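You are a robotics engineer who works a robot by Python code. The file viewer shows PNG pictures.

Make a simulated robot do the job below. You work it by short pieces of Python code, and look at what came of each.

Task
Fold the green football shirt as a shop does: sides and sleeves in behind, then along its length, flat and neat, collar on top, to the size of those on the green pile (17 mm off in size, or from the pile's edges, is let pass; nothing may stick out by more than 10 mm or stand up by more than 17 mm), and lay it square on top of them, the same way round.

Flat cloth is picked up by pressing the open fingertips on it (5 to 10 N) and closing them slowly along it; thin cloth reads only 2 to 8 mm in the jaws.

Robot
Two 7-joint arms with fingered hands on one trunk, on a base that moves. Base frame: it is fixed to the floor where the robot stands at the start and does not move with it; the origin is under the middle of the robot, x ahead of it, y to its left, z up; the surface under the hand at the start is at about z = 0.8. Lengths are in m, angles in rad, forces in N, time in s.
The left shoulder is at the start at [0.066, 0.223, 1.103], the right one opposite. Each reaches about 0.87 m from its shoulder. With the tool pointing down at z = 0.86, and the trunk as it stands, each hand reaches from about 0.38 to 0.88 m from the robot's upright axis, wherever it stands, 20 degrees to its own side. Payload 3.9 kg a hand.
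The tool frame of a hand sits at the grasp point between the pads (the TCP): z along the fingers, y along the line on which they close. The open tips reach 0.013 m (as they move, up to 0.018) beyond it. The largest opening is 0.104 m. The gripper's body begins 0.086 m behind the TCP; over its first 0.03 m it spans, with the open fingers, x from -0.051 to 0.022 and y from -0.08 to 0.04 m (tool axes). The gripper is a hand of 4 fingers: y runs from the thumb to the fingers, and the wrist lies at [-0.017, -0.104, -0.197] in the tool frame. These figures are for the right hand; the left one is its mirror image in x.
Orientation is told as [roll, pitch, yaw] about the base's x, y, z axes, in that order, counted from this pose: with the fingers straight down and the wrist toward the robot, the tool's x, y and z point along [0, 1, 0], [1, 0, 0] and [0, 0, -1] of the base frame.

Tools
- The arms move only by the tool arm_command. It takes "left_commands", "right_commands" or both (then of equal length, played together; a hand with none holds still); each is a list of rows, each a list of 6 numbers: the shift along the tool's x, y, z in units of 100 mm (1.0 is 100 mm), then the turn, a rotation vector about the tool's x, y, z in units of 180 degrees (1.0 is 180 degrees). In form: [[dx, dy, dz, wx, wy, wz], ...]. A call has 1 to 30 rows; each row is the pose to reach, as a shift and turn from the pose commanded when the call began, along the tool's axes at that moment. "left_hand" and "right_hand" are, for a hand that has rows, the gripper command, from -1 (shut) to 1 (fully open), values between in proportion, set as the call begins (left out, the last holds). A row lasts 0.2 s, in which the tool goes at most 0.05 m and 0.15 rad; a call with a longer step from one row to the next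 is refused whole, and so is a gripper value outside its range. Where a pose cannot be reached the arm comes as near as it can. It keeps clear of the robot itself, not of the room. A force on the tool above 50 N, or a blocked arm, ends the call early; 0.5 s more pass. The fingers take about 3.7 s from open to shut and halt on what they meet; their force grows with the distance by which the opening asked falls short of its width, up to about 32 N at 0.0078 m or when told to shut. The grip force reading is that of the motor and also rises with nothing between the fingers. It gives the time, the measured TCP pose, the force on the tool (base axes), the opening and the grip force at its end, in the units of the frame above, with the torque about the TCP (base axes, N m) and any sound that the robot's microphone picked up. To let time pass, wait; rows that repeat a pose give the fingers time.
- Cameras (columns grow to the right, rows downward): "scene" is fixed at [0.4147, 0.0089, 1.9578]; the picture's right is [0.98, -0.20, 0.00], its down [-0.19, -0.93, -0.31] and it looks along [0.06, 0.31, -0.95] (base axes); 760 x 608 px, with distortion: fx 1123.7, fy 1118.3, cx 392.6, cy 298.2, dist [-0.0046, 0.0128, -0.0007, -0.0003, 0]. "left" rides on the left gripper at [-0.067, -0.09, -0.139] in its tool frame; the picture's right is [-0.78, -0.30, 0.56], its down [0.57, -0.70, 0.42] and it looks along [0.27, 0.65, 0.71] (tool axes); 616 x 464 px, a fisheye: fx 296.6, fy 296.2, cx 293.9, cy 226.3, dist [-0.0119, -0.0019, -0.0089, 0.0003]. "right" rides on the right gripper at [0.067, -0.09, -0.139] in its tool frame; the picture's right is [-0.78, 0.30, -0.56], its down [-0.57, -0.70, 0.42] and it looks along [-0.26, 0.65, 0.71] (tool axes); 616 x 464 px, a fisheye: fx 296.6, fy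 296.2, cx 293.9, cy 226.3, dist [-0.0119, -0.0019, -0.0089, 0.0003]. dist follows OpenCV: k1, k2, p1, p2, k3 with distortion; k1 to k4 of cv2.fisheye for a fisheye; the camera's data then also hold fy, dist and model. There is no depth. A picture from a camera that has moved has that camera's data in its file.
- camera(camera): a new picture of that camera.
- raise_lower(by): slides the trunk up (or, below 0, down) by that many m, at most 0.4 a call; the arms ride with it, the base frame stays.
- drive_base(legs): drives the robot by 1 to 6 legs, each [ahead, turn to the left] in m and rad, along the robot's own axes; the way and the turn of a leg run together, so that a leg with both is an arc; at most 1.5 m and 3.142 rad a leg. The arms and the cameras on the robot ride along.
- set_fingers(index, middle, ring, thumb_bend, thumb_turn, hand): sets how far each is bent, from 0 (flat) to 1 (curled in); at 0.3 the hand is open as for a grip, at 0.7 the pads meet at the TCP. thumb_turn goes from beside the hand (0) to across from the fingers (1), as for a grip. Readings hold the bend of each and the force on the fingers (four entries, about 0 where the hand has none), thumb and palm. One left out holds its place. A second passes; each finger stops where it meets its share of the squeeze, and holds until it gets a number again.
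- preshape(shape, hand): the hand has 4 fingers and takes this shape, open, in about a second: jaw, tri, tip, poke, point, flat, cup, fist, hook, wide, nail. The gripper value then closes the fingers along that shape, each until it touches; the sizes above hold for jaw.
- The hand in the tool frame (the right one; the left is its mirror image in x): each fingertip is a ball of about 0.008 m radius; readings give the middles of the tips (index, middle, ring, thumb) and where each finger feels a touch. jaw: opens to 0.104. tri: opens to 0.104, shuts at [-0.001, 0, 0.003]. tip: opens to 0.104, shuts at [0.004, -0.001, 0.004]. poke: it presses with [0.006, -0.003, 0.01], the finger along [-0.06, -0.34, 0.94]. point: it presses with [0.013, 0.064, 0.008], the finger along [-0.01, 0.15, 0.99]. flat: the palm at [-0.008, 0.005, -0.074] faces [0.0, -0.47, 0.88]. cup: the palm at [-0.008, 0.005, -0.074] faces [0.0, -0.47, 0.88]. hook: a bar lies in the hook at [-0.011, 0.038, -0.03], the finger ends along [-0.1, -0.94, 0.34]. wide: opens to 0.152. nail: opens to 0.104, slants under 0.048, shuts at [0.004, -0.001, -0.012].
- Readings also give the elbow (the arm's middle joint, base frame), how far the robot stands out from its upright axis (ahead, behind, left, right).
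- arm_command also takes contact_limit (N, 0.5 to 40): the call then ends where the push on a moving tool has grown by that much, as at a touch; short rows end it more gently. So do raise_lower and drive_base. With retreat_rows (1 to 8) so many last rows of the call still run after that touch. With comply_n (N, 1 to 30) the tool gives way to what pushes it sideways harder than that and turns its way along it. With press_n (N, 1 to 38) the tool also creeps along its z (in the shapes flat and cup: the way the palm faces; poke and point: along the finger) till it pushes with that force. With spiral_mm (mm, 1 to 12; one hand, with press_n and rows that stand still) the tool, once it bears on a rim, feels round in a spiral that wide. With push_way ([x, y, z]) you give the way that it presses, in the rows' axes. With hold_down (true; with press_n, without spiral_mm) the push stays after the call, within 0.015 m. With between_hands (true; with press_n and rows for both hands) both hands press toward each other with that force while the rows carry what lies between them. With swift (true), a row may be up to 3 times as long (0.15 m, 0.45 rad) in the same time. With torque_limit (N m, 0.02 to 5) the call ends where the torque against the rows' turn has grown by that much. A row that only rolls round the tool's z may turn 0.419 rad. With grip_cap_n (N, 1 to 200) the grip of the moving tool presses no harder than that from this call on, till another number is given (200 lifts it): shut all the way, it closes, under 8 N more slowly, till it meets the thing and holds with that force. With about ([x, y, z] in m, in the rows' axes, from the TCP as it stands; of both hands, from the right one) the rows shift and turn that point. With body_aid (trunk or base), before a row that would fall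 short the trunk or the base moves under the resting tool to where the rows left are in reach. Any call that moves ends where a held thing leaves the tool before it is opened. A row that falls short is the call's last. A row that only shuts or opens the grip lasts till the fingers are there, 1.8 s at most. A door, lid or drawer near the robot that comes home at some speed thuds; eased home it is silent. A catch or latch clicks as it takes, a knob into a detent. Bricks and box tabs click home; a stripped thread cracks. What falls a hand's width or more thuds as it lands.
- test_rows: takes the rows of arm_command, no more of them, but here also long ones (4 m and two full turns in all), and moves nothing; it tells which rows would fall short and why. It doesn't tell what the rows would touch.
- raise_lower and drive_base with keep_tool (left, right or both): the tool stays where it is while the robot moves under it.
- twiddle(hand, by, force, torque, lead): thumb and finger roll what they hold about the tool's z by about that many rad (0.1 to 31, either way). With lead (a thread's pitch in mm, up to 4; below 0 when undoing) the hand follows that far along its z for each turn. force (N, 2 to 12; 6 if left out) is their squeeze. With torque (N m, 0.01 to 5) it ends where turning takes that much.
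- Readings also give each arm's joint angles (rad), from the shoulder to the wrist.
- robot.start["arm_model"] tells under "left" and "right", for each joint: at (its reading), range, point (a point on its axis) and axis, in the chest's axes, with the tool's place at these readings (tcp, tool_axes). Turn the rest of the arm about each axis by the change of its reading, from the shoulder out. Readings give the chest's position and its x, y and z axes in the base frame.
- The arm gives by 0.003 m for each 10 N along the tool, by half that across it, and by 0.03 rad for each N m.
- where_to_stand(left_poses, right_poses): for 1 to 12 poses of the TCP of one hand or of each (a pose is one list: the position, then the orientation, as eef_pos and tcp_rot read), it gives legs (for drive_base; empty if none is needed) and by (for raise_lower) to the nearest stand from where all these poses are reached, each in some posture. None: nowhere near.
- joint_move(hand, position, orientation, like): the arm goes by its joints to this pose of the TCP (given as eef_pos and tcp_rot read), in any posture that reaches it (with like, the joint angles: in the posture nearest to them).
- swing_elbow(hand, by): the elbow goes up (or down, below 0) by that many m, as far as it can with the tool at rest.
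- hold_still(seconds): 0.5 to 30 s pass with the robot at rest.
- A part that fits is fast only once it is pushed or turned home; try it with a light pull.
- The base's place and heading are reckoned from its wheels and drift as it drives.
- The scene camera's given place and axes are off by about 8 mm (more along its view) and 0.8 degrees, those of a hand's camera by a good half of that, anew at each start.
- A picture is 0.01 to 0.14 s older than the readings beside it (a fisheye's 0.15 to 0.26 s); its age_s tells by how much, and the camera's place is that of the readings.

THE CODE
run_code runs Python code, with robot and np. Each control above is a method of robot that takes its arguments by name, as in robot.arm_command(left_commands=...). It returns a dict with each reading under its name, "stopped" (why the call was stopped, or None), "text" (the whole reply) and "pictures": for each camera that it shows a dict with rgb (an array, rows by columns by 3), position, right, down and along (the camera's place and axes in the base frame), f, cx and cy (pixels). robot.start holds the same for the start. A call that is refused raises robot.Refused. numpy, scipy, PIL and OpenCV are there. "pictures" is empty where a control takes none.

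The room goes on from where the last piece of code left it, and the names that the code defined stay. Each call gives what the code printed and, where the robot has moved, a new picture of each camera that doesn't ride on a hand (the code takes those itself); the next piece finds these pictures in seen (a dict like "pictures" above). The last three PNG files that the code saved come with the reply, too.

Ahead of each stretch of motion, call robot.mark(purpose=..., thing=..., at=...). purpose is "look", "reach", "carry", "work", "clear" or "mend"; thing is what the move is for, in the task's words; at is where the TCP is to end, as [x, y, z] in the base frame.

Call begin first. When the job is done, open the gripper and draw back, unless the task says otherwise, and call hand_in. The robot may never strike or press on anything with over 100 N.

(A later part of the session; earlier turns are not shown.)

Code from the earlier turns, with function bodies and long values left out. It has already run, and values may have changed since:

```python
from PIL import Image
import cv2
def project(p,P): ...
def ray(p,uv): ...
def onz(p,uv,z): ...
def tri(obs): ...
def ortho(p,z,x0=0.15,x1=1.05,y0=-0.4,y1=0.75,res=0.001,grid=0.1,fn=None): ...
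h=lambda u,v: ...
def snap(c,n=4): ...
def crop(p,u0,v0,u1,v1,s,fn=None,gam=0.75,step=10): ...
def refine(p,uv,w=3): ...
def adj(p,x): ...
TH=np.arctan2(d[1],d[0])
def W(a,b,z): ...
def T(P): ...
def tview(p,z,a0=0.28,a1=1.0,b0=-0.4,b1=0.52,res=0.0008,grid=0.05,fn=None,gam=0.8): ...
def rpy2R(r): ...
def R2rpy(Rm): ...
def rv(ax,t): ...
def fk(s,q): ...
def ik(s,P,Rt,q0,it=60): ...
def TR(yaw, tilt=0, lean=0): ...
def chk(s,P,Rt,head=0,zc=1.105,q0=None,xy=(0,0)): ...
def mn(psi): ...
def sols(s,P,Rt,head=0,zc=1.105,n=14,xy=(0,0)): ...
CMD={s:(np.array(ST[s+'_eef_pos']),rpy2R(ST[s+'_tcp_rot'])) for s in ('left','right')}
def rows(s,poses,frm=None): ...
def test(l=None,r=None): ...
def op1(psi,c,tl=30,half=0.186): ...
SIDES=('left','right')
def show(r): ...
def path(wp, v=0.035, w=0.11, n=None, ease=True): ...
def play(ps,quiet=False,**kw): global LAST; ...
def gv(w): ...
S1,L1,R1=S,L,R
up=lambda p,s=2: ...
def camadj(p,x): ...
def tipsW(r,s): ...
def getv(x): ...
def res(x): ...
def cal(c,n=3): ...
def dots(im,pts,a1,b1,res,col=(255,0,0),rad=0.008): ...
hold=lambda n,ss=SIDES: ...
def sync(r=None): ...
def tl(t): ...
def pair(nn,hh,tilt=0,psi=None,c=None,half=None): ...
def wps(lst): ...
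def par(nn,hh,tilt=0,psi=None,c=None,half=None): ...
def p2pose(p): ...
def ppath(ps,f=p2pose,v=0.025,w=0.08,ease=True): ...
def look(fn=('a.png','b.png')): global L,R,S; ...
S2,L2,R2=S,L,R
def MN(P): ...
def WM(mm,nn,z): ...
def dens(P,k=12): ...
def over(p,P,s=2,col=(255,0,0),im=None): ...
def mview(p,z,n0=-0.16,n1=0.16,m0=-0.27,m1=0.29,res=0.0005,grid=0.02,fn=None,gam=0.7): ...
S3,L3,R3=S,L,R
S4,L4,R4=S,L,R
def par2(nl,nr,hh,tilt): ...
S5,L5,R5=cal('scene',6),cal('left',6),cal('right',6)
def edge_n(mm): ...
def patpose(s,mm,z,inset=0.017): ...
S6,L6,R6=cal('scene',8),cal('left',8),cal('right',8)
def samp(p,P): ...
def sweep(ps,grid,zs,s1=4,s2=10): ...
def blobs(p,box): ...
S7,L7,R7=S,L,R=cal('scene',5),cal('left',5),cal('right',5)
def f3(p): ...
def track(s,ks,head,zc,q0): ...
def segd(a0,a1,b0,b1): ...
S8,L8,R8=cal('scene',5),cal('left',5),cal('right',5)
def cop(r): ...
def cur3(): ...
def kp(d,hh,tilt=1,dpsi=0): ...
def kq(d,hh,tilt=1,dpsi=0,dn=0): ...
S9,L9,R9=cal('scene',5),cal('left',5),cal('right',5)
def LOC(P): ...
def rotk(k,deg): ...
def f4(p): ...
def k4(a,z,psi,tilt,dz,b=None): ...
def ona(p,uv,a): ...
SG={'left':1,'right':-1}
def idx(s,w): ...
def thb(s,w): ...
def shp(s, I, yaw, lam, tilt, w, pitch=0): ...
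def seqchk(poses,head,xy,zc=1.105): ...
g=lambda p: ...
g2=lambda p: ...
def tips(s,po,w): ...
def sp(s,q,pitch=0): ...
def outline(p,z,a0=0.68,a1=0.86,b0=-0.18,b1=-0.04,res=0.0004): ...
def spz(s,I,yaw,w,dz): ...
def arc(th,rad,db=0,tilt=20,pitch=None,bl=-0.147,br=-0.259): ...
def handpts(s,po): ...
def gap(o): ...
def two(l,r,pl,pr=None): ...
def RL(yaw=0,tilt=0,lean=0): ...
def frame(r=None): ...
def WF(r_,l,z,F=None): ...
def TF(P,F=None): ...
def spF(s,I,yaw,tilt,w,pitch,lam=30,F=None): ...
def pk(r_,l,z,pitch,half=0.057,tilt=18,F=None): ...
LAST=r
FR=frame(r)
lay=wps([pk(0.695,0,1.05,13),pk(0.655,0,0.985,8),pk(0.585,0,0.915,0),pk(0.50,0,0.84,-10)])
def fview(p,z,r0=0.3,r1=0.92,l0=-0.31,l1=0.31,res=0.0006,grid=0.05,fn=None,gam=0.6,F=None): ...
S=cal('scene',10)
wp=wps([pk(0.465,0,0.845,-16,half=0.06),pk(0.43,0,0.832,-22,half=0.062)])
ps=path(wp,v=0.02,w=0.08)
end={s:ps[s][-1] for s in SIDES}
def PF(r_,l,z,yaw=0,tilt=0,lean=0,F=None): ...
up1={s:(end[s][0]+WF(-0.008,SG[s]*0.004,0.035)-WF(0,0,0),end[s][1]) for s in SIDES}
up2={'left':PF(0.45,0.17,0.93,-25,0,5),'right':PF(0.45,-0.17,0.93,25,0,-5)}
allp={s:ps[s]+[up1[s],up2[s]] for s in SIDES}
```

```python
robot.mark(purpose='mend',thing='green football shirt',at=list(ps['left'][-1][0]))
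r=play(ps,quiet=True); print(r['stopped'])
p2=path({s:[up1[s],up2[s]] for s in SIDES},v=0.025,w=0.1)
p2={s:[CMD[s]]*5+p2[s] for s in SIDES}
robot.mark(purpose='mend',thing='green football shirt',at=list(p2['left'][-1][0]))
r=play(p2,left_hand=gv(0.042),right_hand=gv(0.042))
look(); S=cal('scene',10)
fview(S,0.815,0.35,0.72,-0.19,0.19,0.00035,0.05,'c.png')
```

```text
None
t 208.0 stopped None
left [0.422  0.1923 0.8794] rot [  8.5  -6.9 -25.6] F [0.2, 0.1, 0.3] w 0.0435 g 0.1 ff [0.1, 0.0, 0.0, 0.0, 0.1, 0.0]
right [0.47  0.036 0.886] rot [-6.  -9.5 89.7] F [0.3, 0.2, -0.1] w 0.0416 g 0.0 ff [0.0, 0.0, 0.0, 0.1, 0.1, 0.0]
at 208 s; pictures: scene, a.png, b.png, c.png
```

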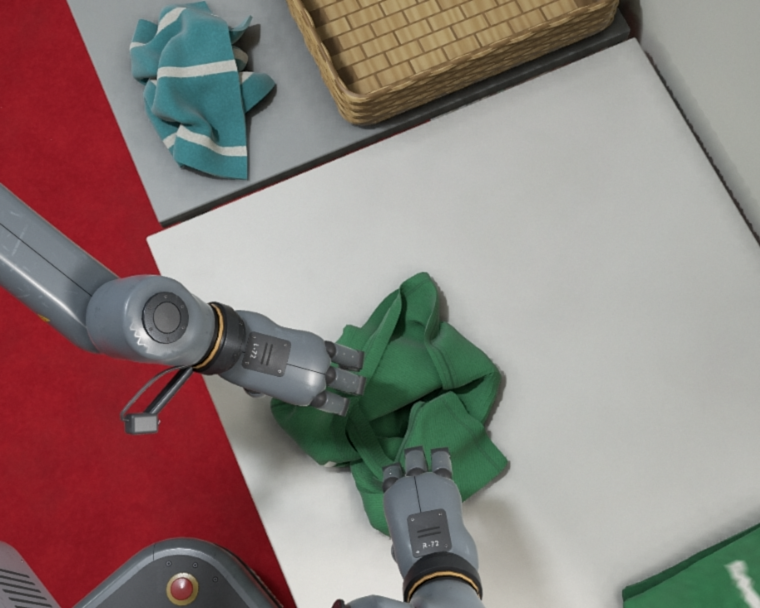

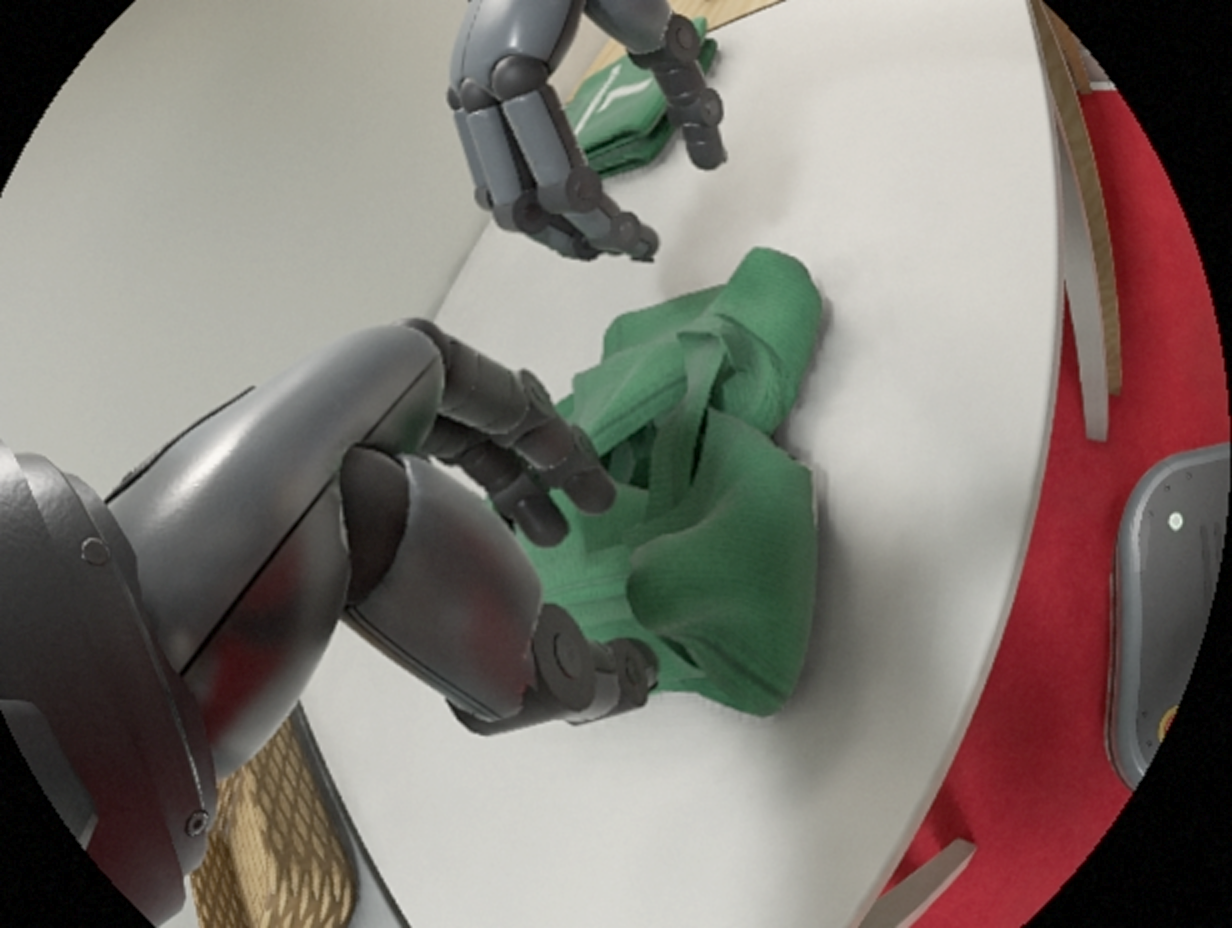

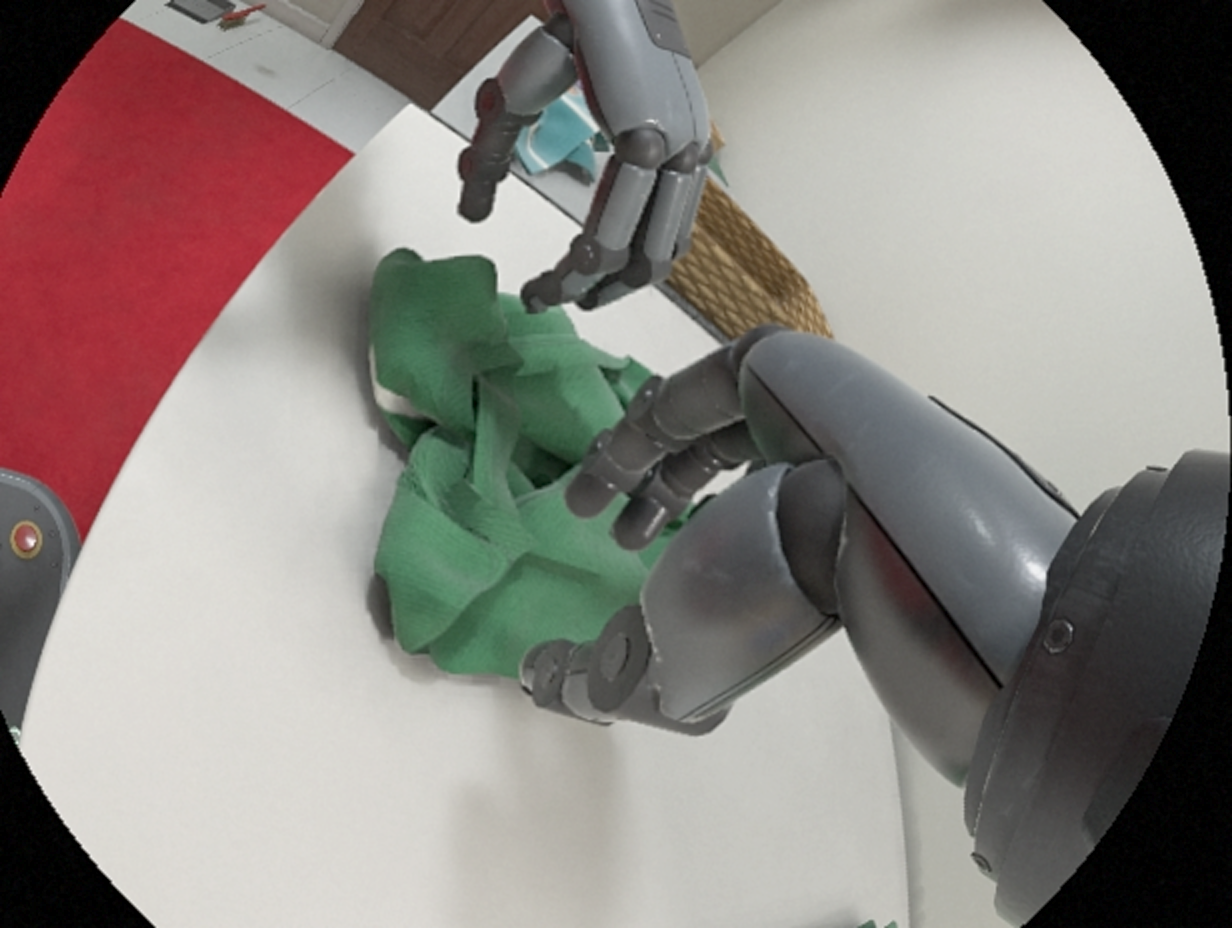

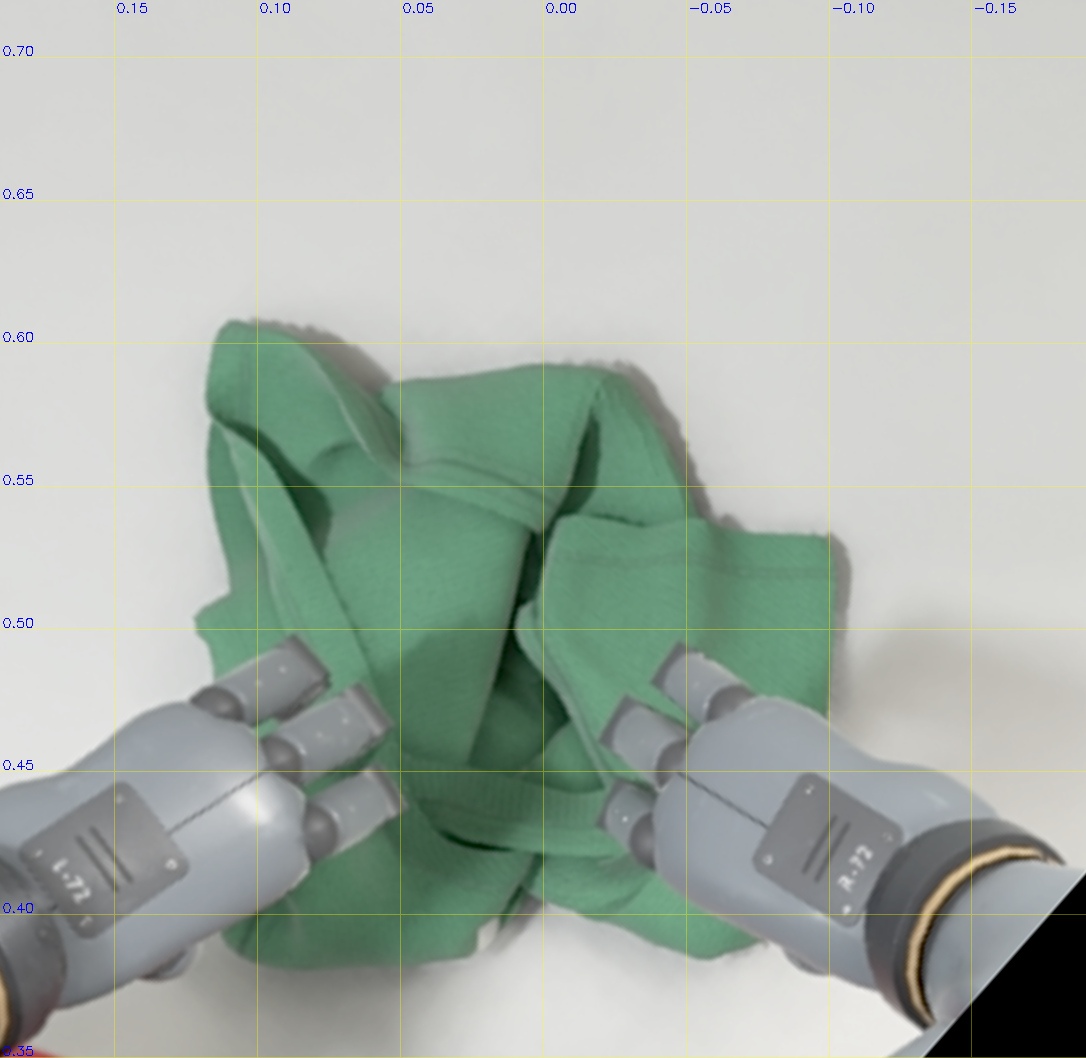

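```python
print(LAST['text'])
print(len(p2['left']),[TF(p[0]).round(3) for p in p2['left']])
L20,R20=cal('left',8),cal('right',8)
crop(L20,250,110,430,370,4.3,'a.png',gam=0.6,step=20)
crop(R20,170,110,350,350,4.5,'b.png',gam=0.6,step=20)
```

```text
t: 208.0
left_eef_pos: [0.37, 0.2796, 0.8794]
left_tcp_rot: [0.148, -0.12, -0.447]
left_contact_force: [0.2, 0.1, 0.3]
left_wrist_torque: [0.0, 0.04, -0.02]
left_gripper_width: 0.0435
left_grip_force: 0.1
left_shape: jaw
left_bend: [0.54, 0.54, 0.54, 0.53, 1.0]
left_finger forces: [0.1, 0.0, 0.0, 0.0, 0.1, 0.0]
left_fingertips: [[-0.0093, 0.0286, 0.0042], [0.0105, 0.0288, 0.0031], [0.0315, 0.0283, 0.0005], [-0.0004, -0.0305, 0.0031]]
left_joint angles: [2.117, 1.388, -2.557, 2.508, 0.047, -0.36, 1.504]
left_elbow: [0.02, 0.4931, 1.2591]
left hand out of reach, approached as far as the arm can: row 9 (row 9: joint 3, 4 at its end (1 is at the shoulder); short by 0.008 m and 0.035 rad)
right_eef_pos: [0.4509, 0.1375, 0.886]
right_tcp_rot: [-0.105, -0.166, 1.566]
right_contact_force: [0.3, 0.2, -0.1]
right_wrist_torque: [-0.01, 0.04, 0.02]
right_gripper_width: 0.0416
right_grip_force: 0.0
right_shape: jaw
right_bend: [0.53, 0.54, 0.54, 0.55, 1.0]
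right_finger forces: [0.0, 0.0, 0.0, 0.1, 0.1, 0.0]
right_fingertips: [[0.0089, 0.0291, 0.0046], [-0.0113, 0.0289, 0.004], [-0.0317, 0.029, -0.0001], [-0.0001, -0.03, 0.0033]]
right_joint angles: [0.017, -0.072, -0.255, 2.51, 0.435, -1.841, -0.559]
right_elbow: [0.227, -0.114, 0.8148]
left joints allow a turn about the tool's z of: [0.175, 0.0]
right joints allow a turn about the tool's z of: [0.0, -3.84]
trunk travel left (down, up): [-0.555, 0.385]
robot x, y, heading: [0.0428, 0.0015, 0.523]
stands out: [0.49, 0.24, 0.51, 0.28]
chest position: [0.0401, 0.0024, 1.1051]
chest axes: [[0.867, 0.4984, -0.0003], [-0.4984, 0.867, 0.0005], [0.0005, -0.0003, 1.0]]
17 [array([0.431, 0.073, 0.836]), array([0.431, 0.073, 0.836]), array([0.431, 0.073, 0.836]), array([0.431, 0.073, 0.836]), array([0.431, 0.073, 0.836]), array([0.429, 0.073, 0.842]), array([0.426, 0.075, 0.858]), array([0.422, 0.077, 0.875]), array([0.42 , 0.081, 0.887]), array([0.419, 0.088, 0.897]), array([0.42 , 0.097, 0.907]), array([0.423, 0.109, 0.915]), array([0.427, 0.122, 0.922]), array([0.434, 0.138, 0.926]), array([0.442, 0.154, 0.929]), array([0.448, 0.166, 0.93 ]), array([0.45, 0.17, 0.93])]
at 208 s; pictures: a.png, b.png
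```

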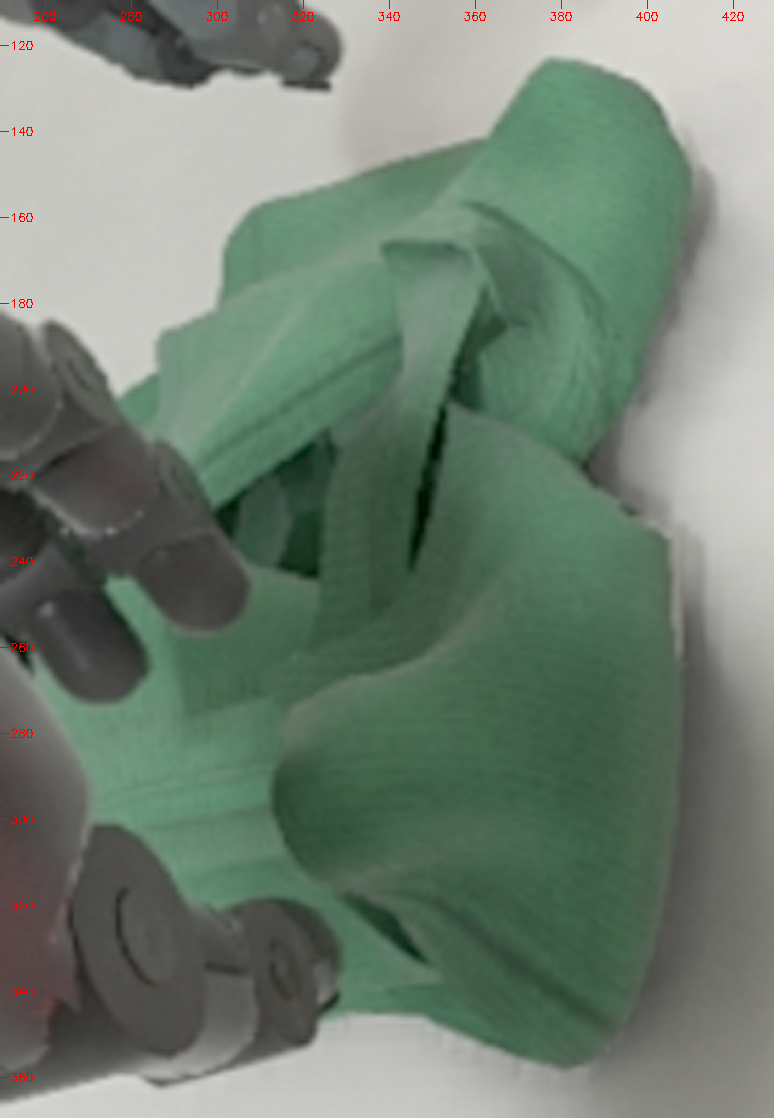

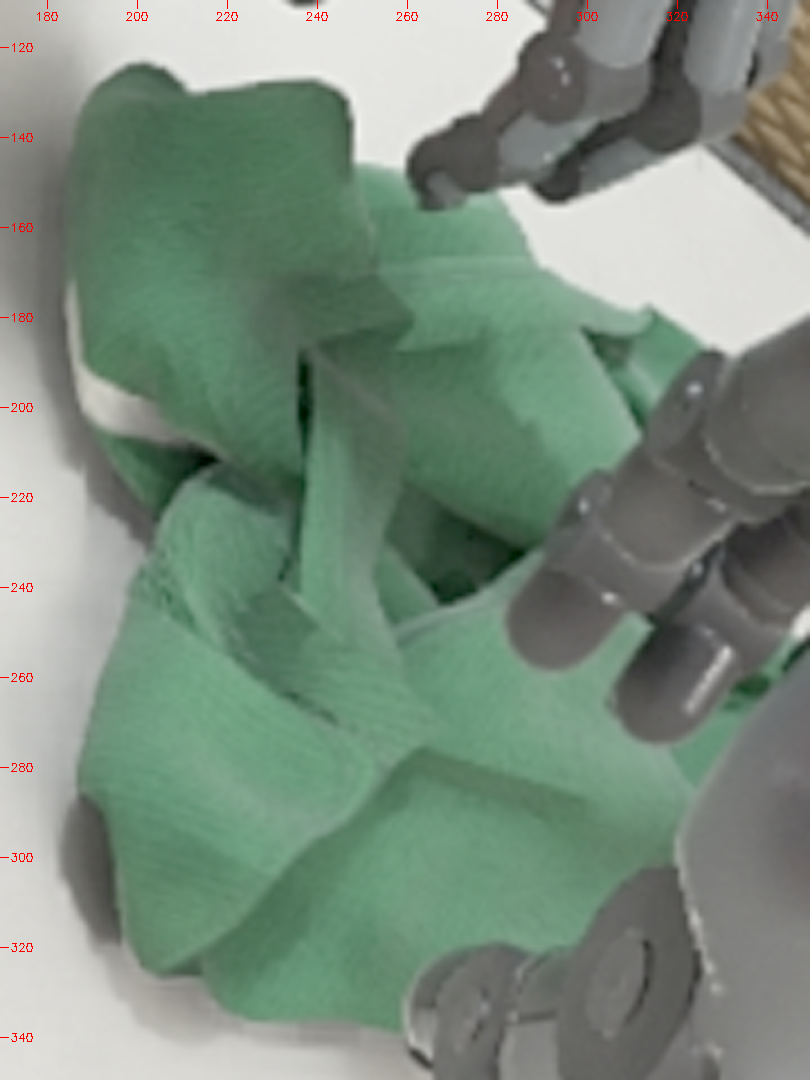

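```python
FA=FR
robot.mark(purpose='mend',thing='green football shirt',at=list(WF(0.35,0.08,0.88)))
r=robot.drive_base(legs=[[-0.075,0]]); LAST=r; print(r['stopped'])
r=robot.swing_elbow(hand='right',by=0.25); LAST=r; print(r['stopped'],r['right_elbow'],r['right_joint angles'])
FR=frame(r); print(FR); sync(); show(r)
look(); S=cal('scene',10)
fview(S,0.815,0.42,0.79,-0.19,0.19,0.00035,0.05,'c.png')
```

```text
None
None [0.1611, -0.1529, 0.815] [0.017, -0.07, -0.255, 2.51, 0.435, -1.841, -0.559]
(-0.0267, -0.0331, 0.519)
t 209.9 stopped None
left [0.349  0.1696 0.8796] rot [  8.5  -6.9 -25.7] F [0.2, 0.2, 0.4] w 0.0435 g 0.1 ff [0.1, 0.0, 0.0, 0.1, 0.0, 0.0]
right [0.3969 0.0132 0.8868] rot [-6.1 -9.4 89.7] F [0.2, 0.1, 0.0] w 0.0416 g 0.0 ff [0.0, 0.1, 0.0, 0.1, 0.0, 0.1]
at 210 s; pictures: scene, a.png, b.png, c.png
```

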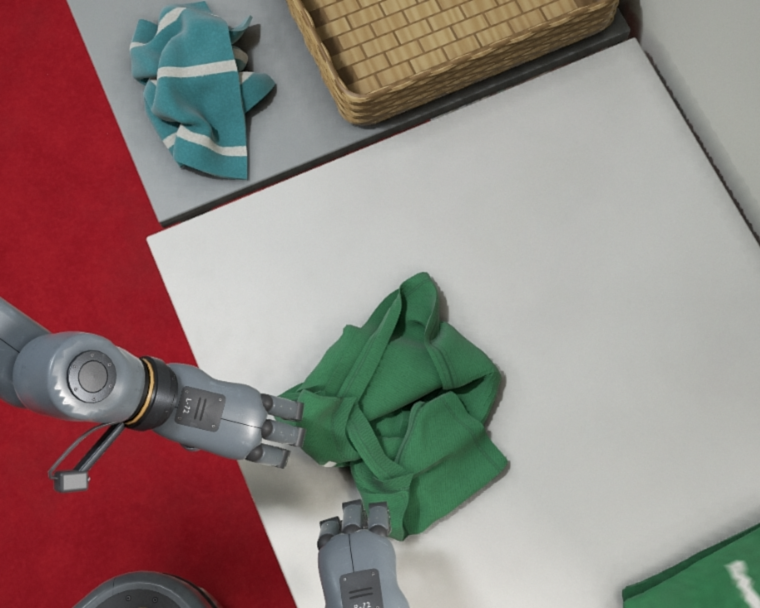

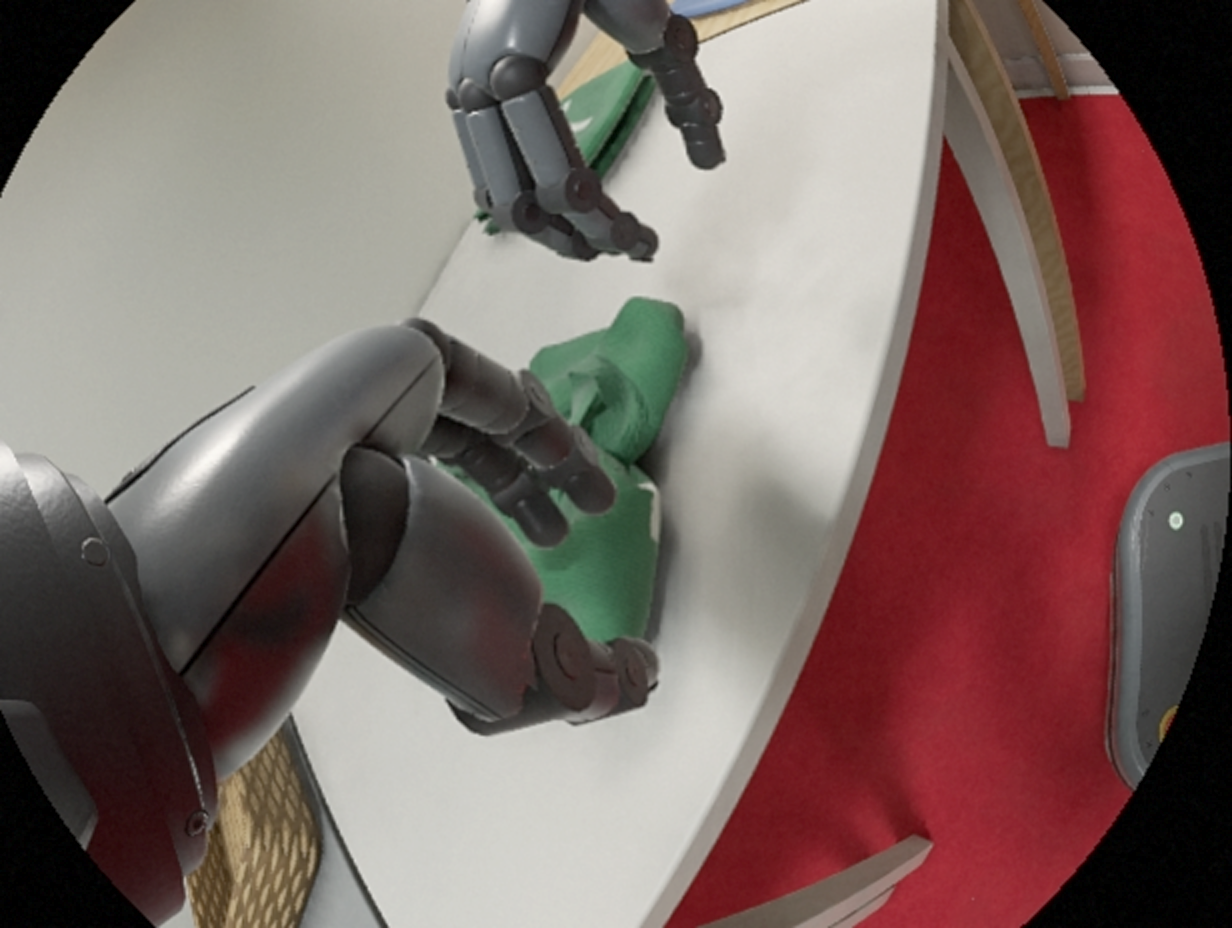

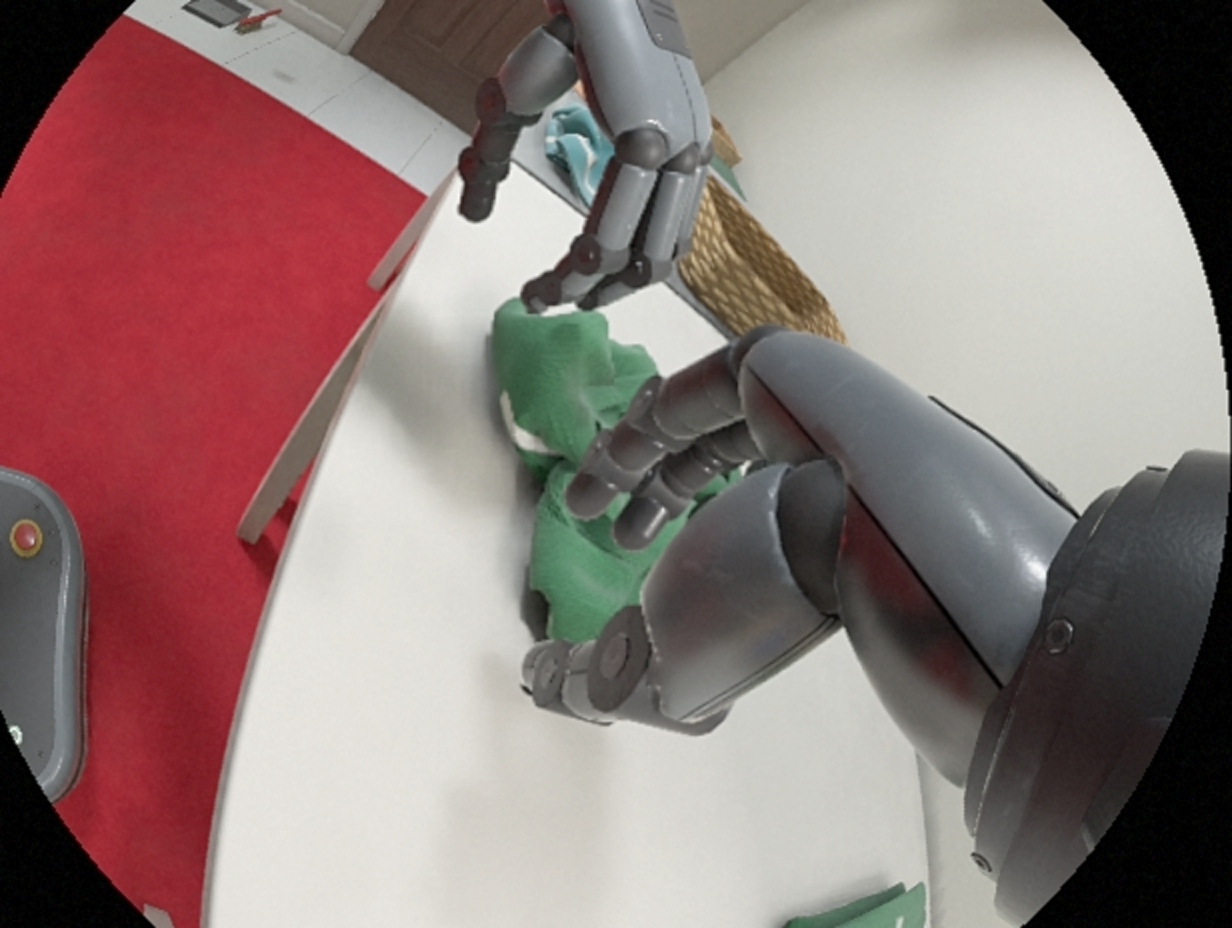

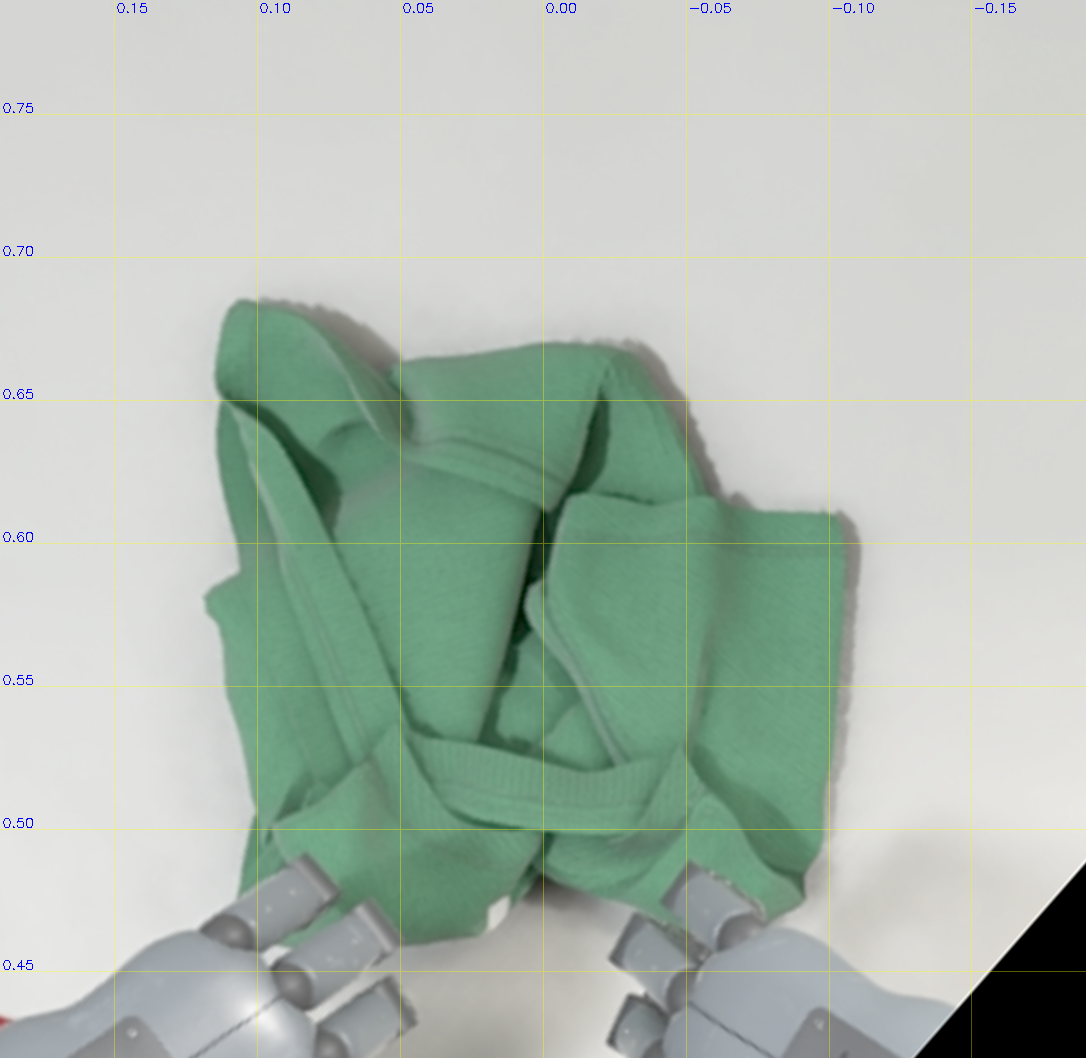

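```python
S20=S
sm=lambda p:cv2.resize(p['rgb'].astype(np.uint8),None,fx=0.55,fy=0.55,interpolation=cv2.INTER_AREA)
P_=[S1,S2,S3,S4,S5,S6,S7,S8,S9]
Image.fromarray(np.vstack([np.hstack([sm(p) for p in P_[i:i+3]]) for i in (0,3,6)])).save('a.png')
```

```text
at 210 s; pictures: a.png
```

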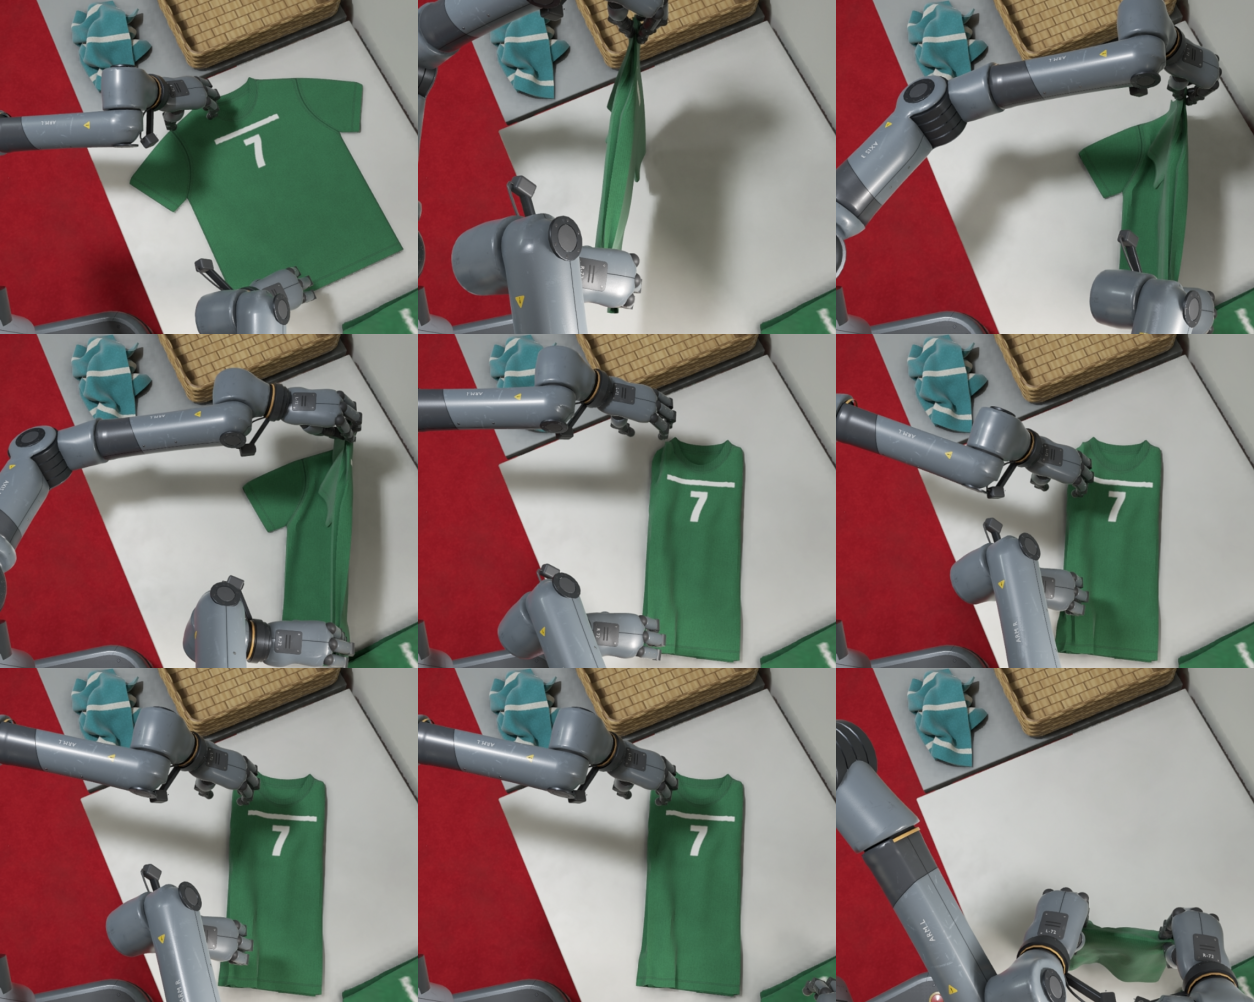

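```python
QS={'left':[np.array(x) for x in ([1.0,0.6,-0.9,1.3,0.9,-0.9,0.0],[1.5,0.5,-1.6,1.2,0.6,-0.5,0.8],[0.5,0.6,-0.5,2.0,0.5,-1.4,0.3],[1.2,1.2,-1.5,2.0,0.8,-1.0,1.0])]}
QS['right']=[np.array(x) for x in ([1.0,0.6,-0.9,1.3,0.9,-0.9,0.0],[0.9,0.8,-0.5,1.2,1.7,-0.9,-1.4],[0.5,0.6,-0.5,2.0,0.5,-1.4,0.3],[1.2,1.2,-1.5,2.0,0.8,-1.0,1.0])]
def best(s,P,Rt,st):
    xy=W(st[0],st[1],0)[:2]; bb=-1
    for q0_ in QS[s]:
        q,e,mg,pts=chk(s,P,Rt,np.degrees(TH)+st[2],st[3],q0_,xy)
        if e<0.002 and q[5]<0.05: bb=max(bb,mg.min())
        if bb>0.35: break
    return bb
def LP(c,psi,mm,nn,z):
    m,n=mn(psi); return W(*(np.array(c)+mm*m+nn*n),z)
def rep(name,items,st):
    print('  ',name,st,' '.join(f"{k}:{best(s,P,Rt,st):.2f}" for k,s,P,Rt in items))
def study(c,psi,st1,st2,st3,st4,dy=0):
    y=psi-90; print(c,psi)
    Lp=lambda *a:LP(c,psi,*a)
    rep('side1',[('R0','right',Lp(-0.11,-0.2,1.32),TR(y,60)),('L0','left',Lp(0.23,-0.2,1.25),TR(y,60)),('R1','right',Lp(-0.11,0.15,0.97),TR(y,25)),('L1','left',Lp(0.222,0.12,0.9),TR(y,25)),
        ('R2','right',Lp(-0.11,-0.07,0.825),TR(y,30)),('L2','left',Lp(0.215,0.02,0.825),TR(y,30))],st1)
    rep('side2',[('R0','right',Lp(-0.11,-0.245,0.817),TR(y+15,0)),('L0','left',Lp(0.212,-0.155,0.817),TR(y,0)),('R1','right',Lp(-0.11,-0.09,0.97),TR(y+15,0)),('R2','right',Lp(-0.11,0.07,0.83),TR(y+15,-10)),('L2','left',Lp(0.215,-0.02,0.825),TR(y,-10))],st2)
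    rep('half',[('L0','left',Lp(0.21,-0.065,0.817),TR(psi+dy,0,8)),('R0','right',Lp(0.21,0.065,0.817),TR(psi+dy,0,-8)),('L1','left',Lp(0,-0.065,1.03),TR(psi+dy,15,8)),('R1','right',Lp(0,0.065,1.03),TR(psi+dy,15,-8))],st3)
    rep('end',[('L2','left',Lp(-0.19,-0.065,0.817),TR(psi+dy,0,8)),('R2','right',Lp(-0.19,0.065,0.817),TR(psi+dy,0,-8))],st4)
import time; t0=time.time()
study((0.62,0.13),62,(0.02,-0.02,0,1.105),(-0.02,-0.02,10,1.15),(0.02,-0.02,32,1.105),(0.02,-0.02,32,1.15),-12)
study((0.62,0.13),50,(0.02,-0.02,0,1.105),(-0.02,-0.02,15,1.15),(0.02,-0.02,28,1.105),(0.02,-0.02,28,1.15),-8)
print(time.time()-t0)
```

```text
(0.62, 0.13) 62
   side1 (0.02, -0.02, 0, 1.105) R0:-1.00 L0:0.63 R1:0.30 L1:1.04 R2:0.18 L2:1.04
   side2 (-0.02, -0.02, 10, 1.15) R0:0.16 L0:1.06 R1:0.25 R2:0.42 L2:-1.00
   half (0.02, -0.02, 32, 1.105) L0:0.54 R0:0.59 L1:0.24 R1:0.48
   end (0.02, -0.02, 32, 1.15) L2:0.22 R2:0.32
(0.62, 0.13) 50
   side1 (0.02, -0.02, 0, 1.105) R0:-1.00 L0:0.66 R1:0.19 L1:0.40 R2:0.06 L2:1.03
   side2 (-0.02, -0.02, 15, 1.15) R0:0.05 L0:0.69 R1:0.11 R2:0.54 L2:-1.00
   half (0.02, -0.02, 28, 1.105) L0:0.54 R0:-1.00 L1:0.34 R1:0.44
   end (0.02, -0.02, 28, 1.15) L2:0.24 R2:0.19
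1.220780611038208
at 210 s; pictures: none, as the robot has not moved
```

```python
wp={'left':[PF(0.48,0.10,0.92,-55,0,6),PF(0.555,0.10,0.93,-35,0,5)],'right':[PF(0.52,-0.10,0.92,35,0,-4),PF(0.612,-0.093,0.862,-10,0,0)]}
ps=path(wp,v=0.03,w=0.12)
print(len(ps['left']),test(ps['left'],ps['right'])[:300])
robot.mark(purpose='mend',thing='green football shirt',at=list(ps['right'][-1][0]))
r=play(ps,right_hand=gv(0.03),left_hand=gv(0.03))
print([l for l in r['text'].split('\n') if 'reach' in l or 'elbow' in l or 'joint angles' in l])
look()
```

```text
14 every row is in reach
left fingertips at the last pose, as now bent (base frame): [[0.434, 0.317, 0.926], [0.436, 0.337, 0.926], [0.438, 0.358, 0.927], [0.376, 0.331, 0.927]]
right fingertips at the last pose, as now bent (base frame): [[0.576, 0.208, 0.857], [0.582, 0.189, 0.857], [0.589, 0.17, 0.8
t 213.3 stopped None
left [0.468  0.2325 0.9298] rot [-5.  -0.2 -5.3] F [0.0, 0.1, 0.5] w 0.0284 g 0.0 ff [0.1, 0.1, 0.1, 0.1, 0.0, 0.0]
right [0.5791 0.066  0.8618] rot [ 0.   0.1 19.6] F [0.2, 0.1, -0.2] w 0.0298 g 0.0 ff [0.1, 0.0, 0.0, 0.0, 0.0, 0.1]
['left_joint angles: [2.21, 1.21, -2.321, 2.159, 1.473, -0.33, 0.806]', 'left_elbow: [0.0012, 0.429, 1.2922]', 'right_joint angles: [0.571, 0.218, -0.496, 1.784, 0.016, -1.698, 0.812]', 'right_elbow: [0.3239, -0.1271, 0.8762]']
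at 213 s; pictures: scene, a.png, b.png
```

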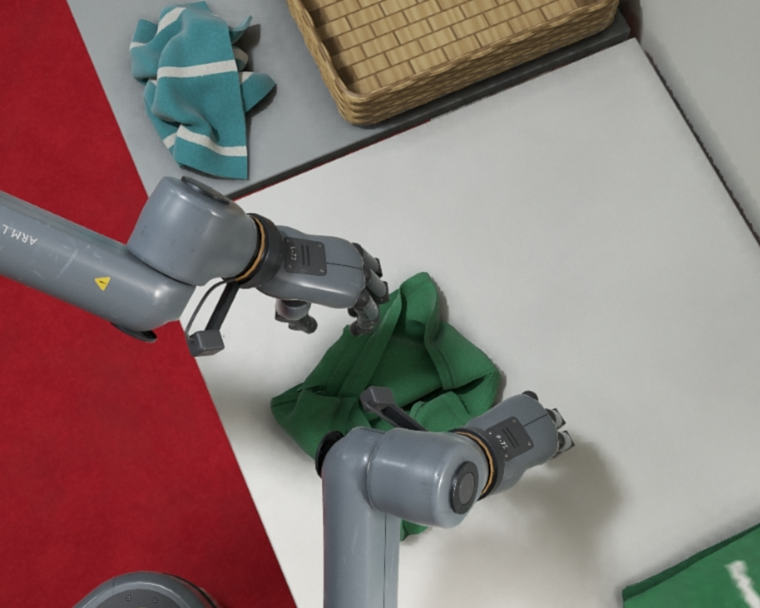

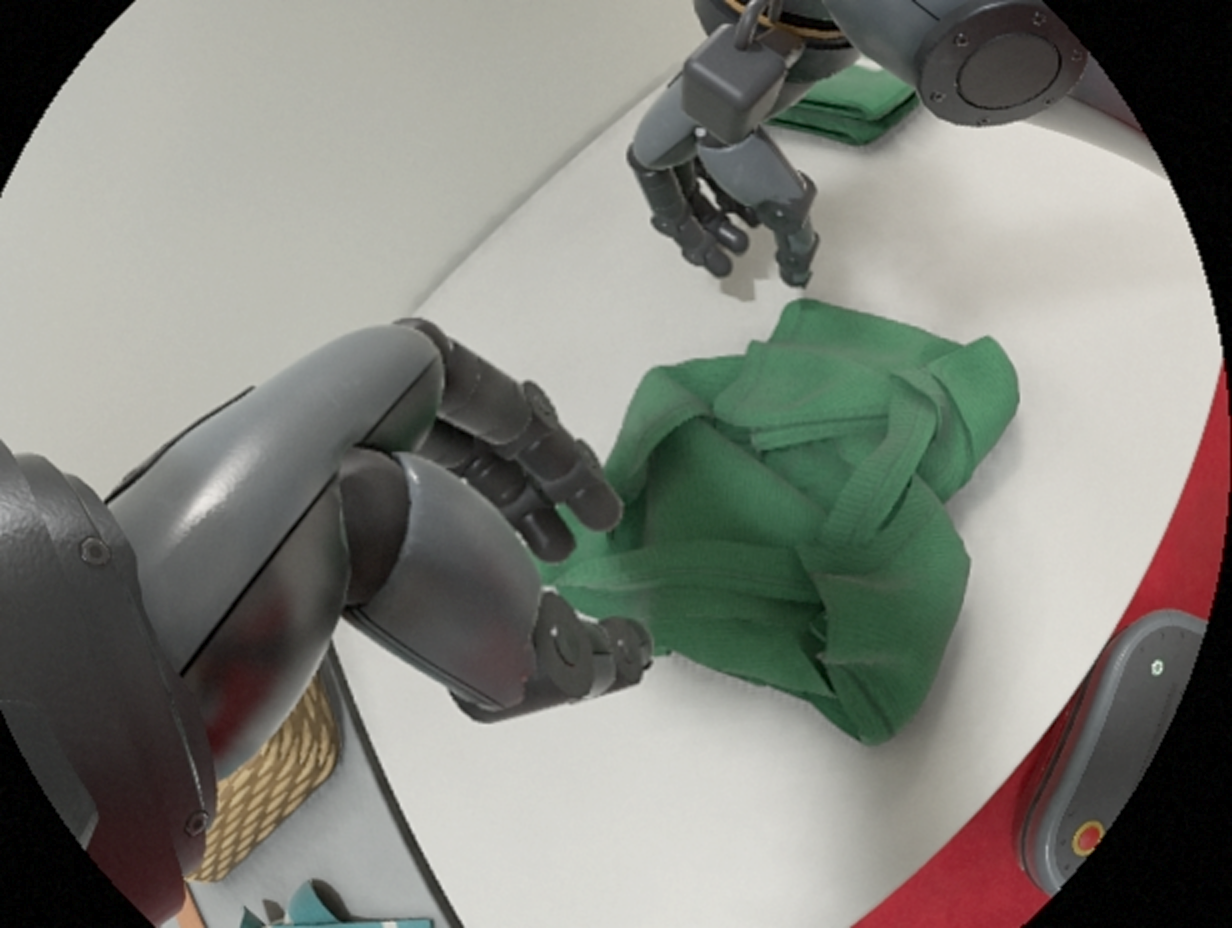

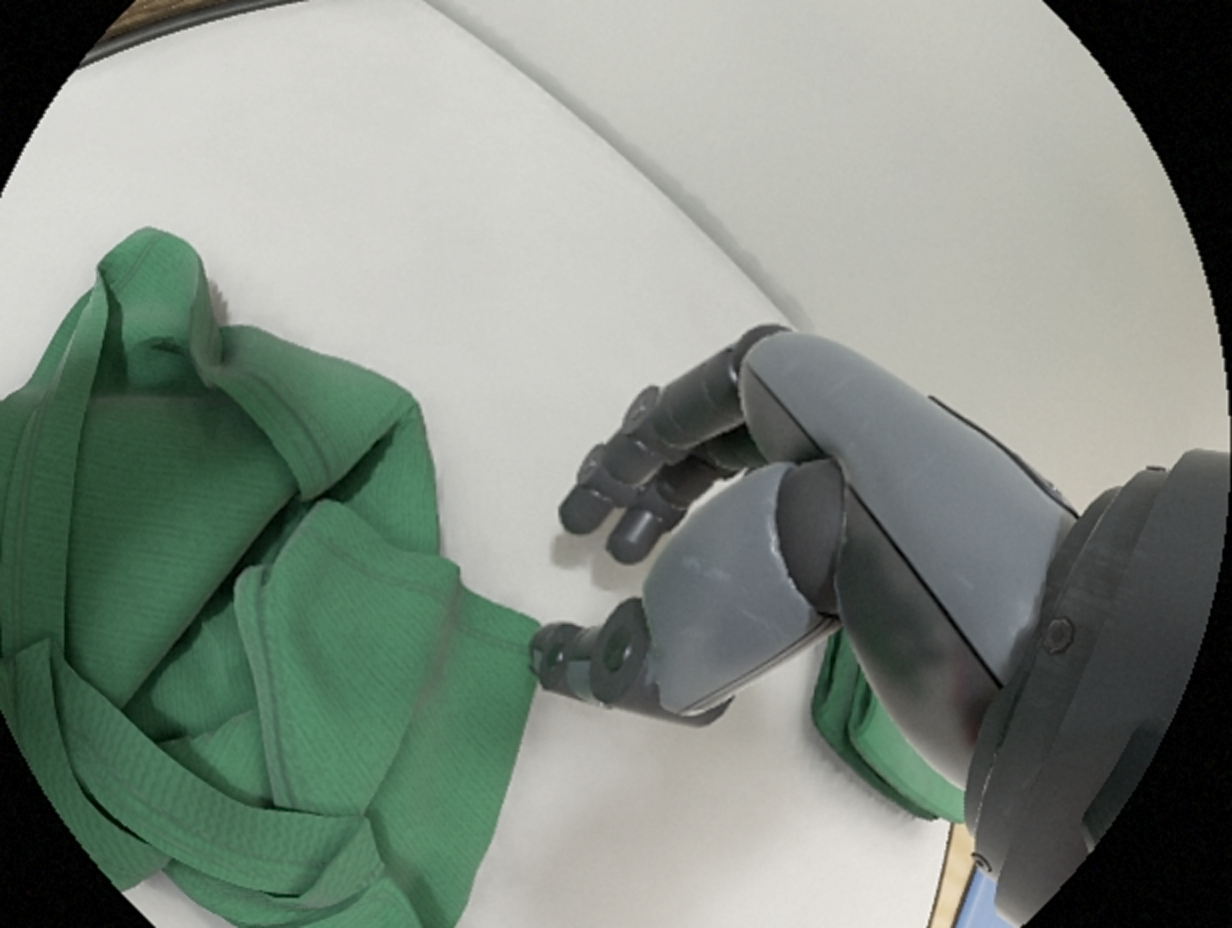

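```python
L21,R21=cal('left',6),cal('right',6)
robot.mark(purpose='mend',thing='green football shirt',at=list(CMD['right'][0]))
r=robot.swing_elbow(hand='right',by=0.18); LAST=r; print(r['stopped'],r['right_elbow'],r['right_joint angles'])
crop(L21,290,130,450,300,6,'a.png',gam=0.6,step=10)
crop(R21,40,100,290,340,4,'b.png',gam=0.6,step=20)
crop(S20,390,260,520,480,5,'c.png',gam=0.6,step=10)
```

```text
None [0.4421, -0.2109, 1.053] [1.098, 0.904, -1.211, 1.932, 0.688, -1.407, 1.489]
at 215 s; pictures: scene, a.png, b.png, c.png
```

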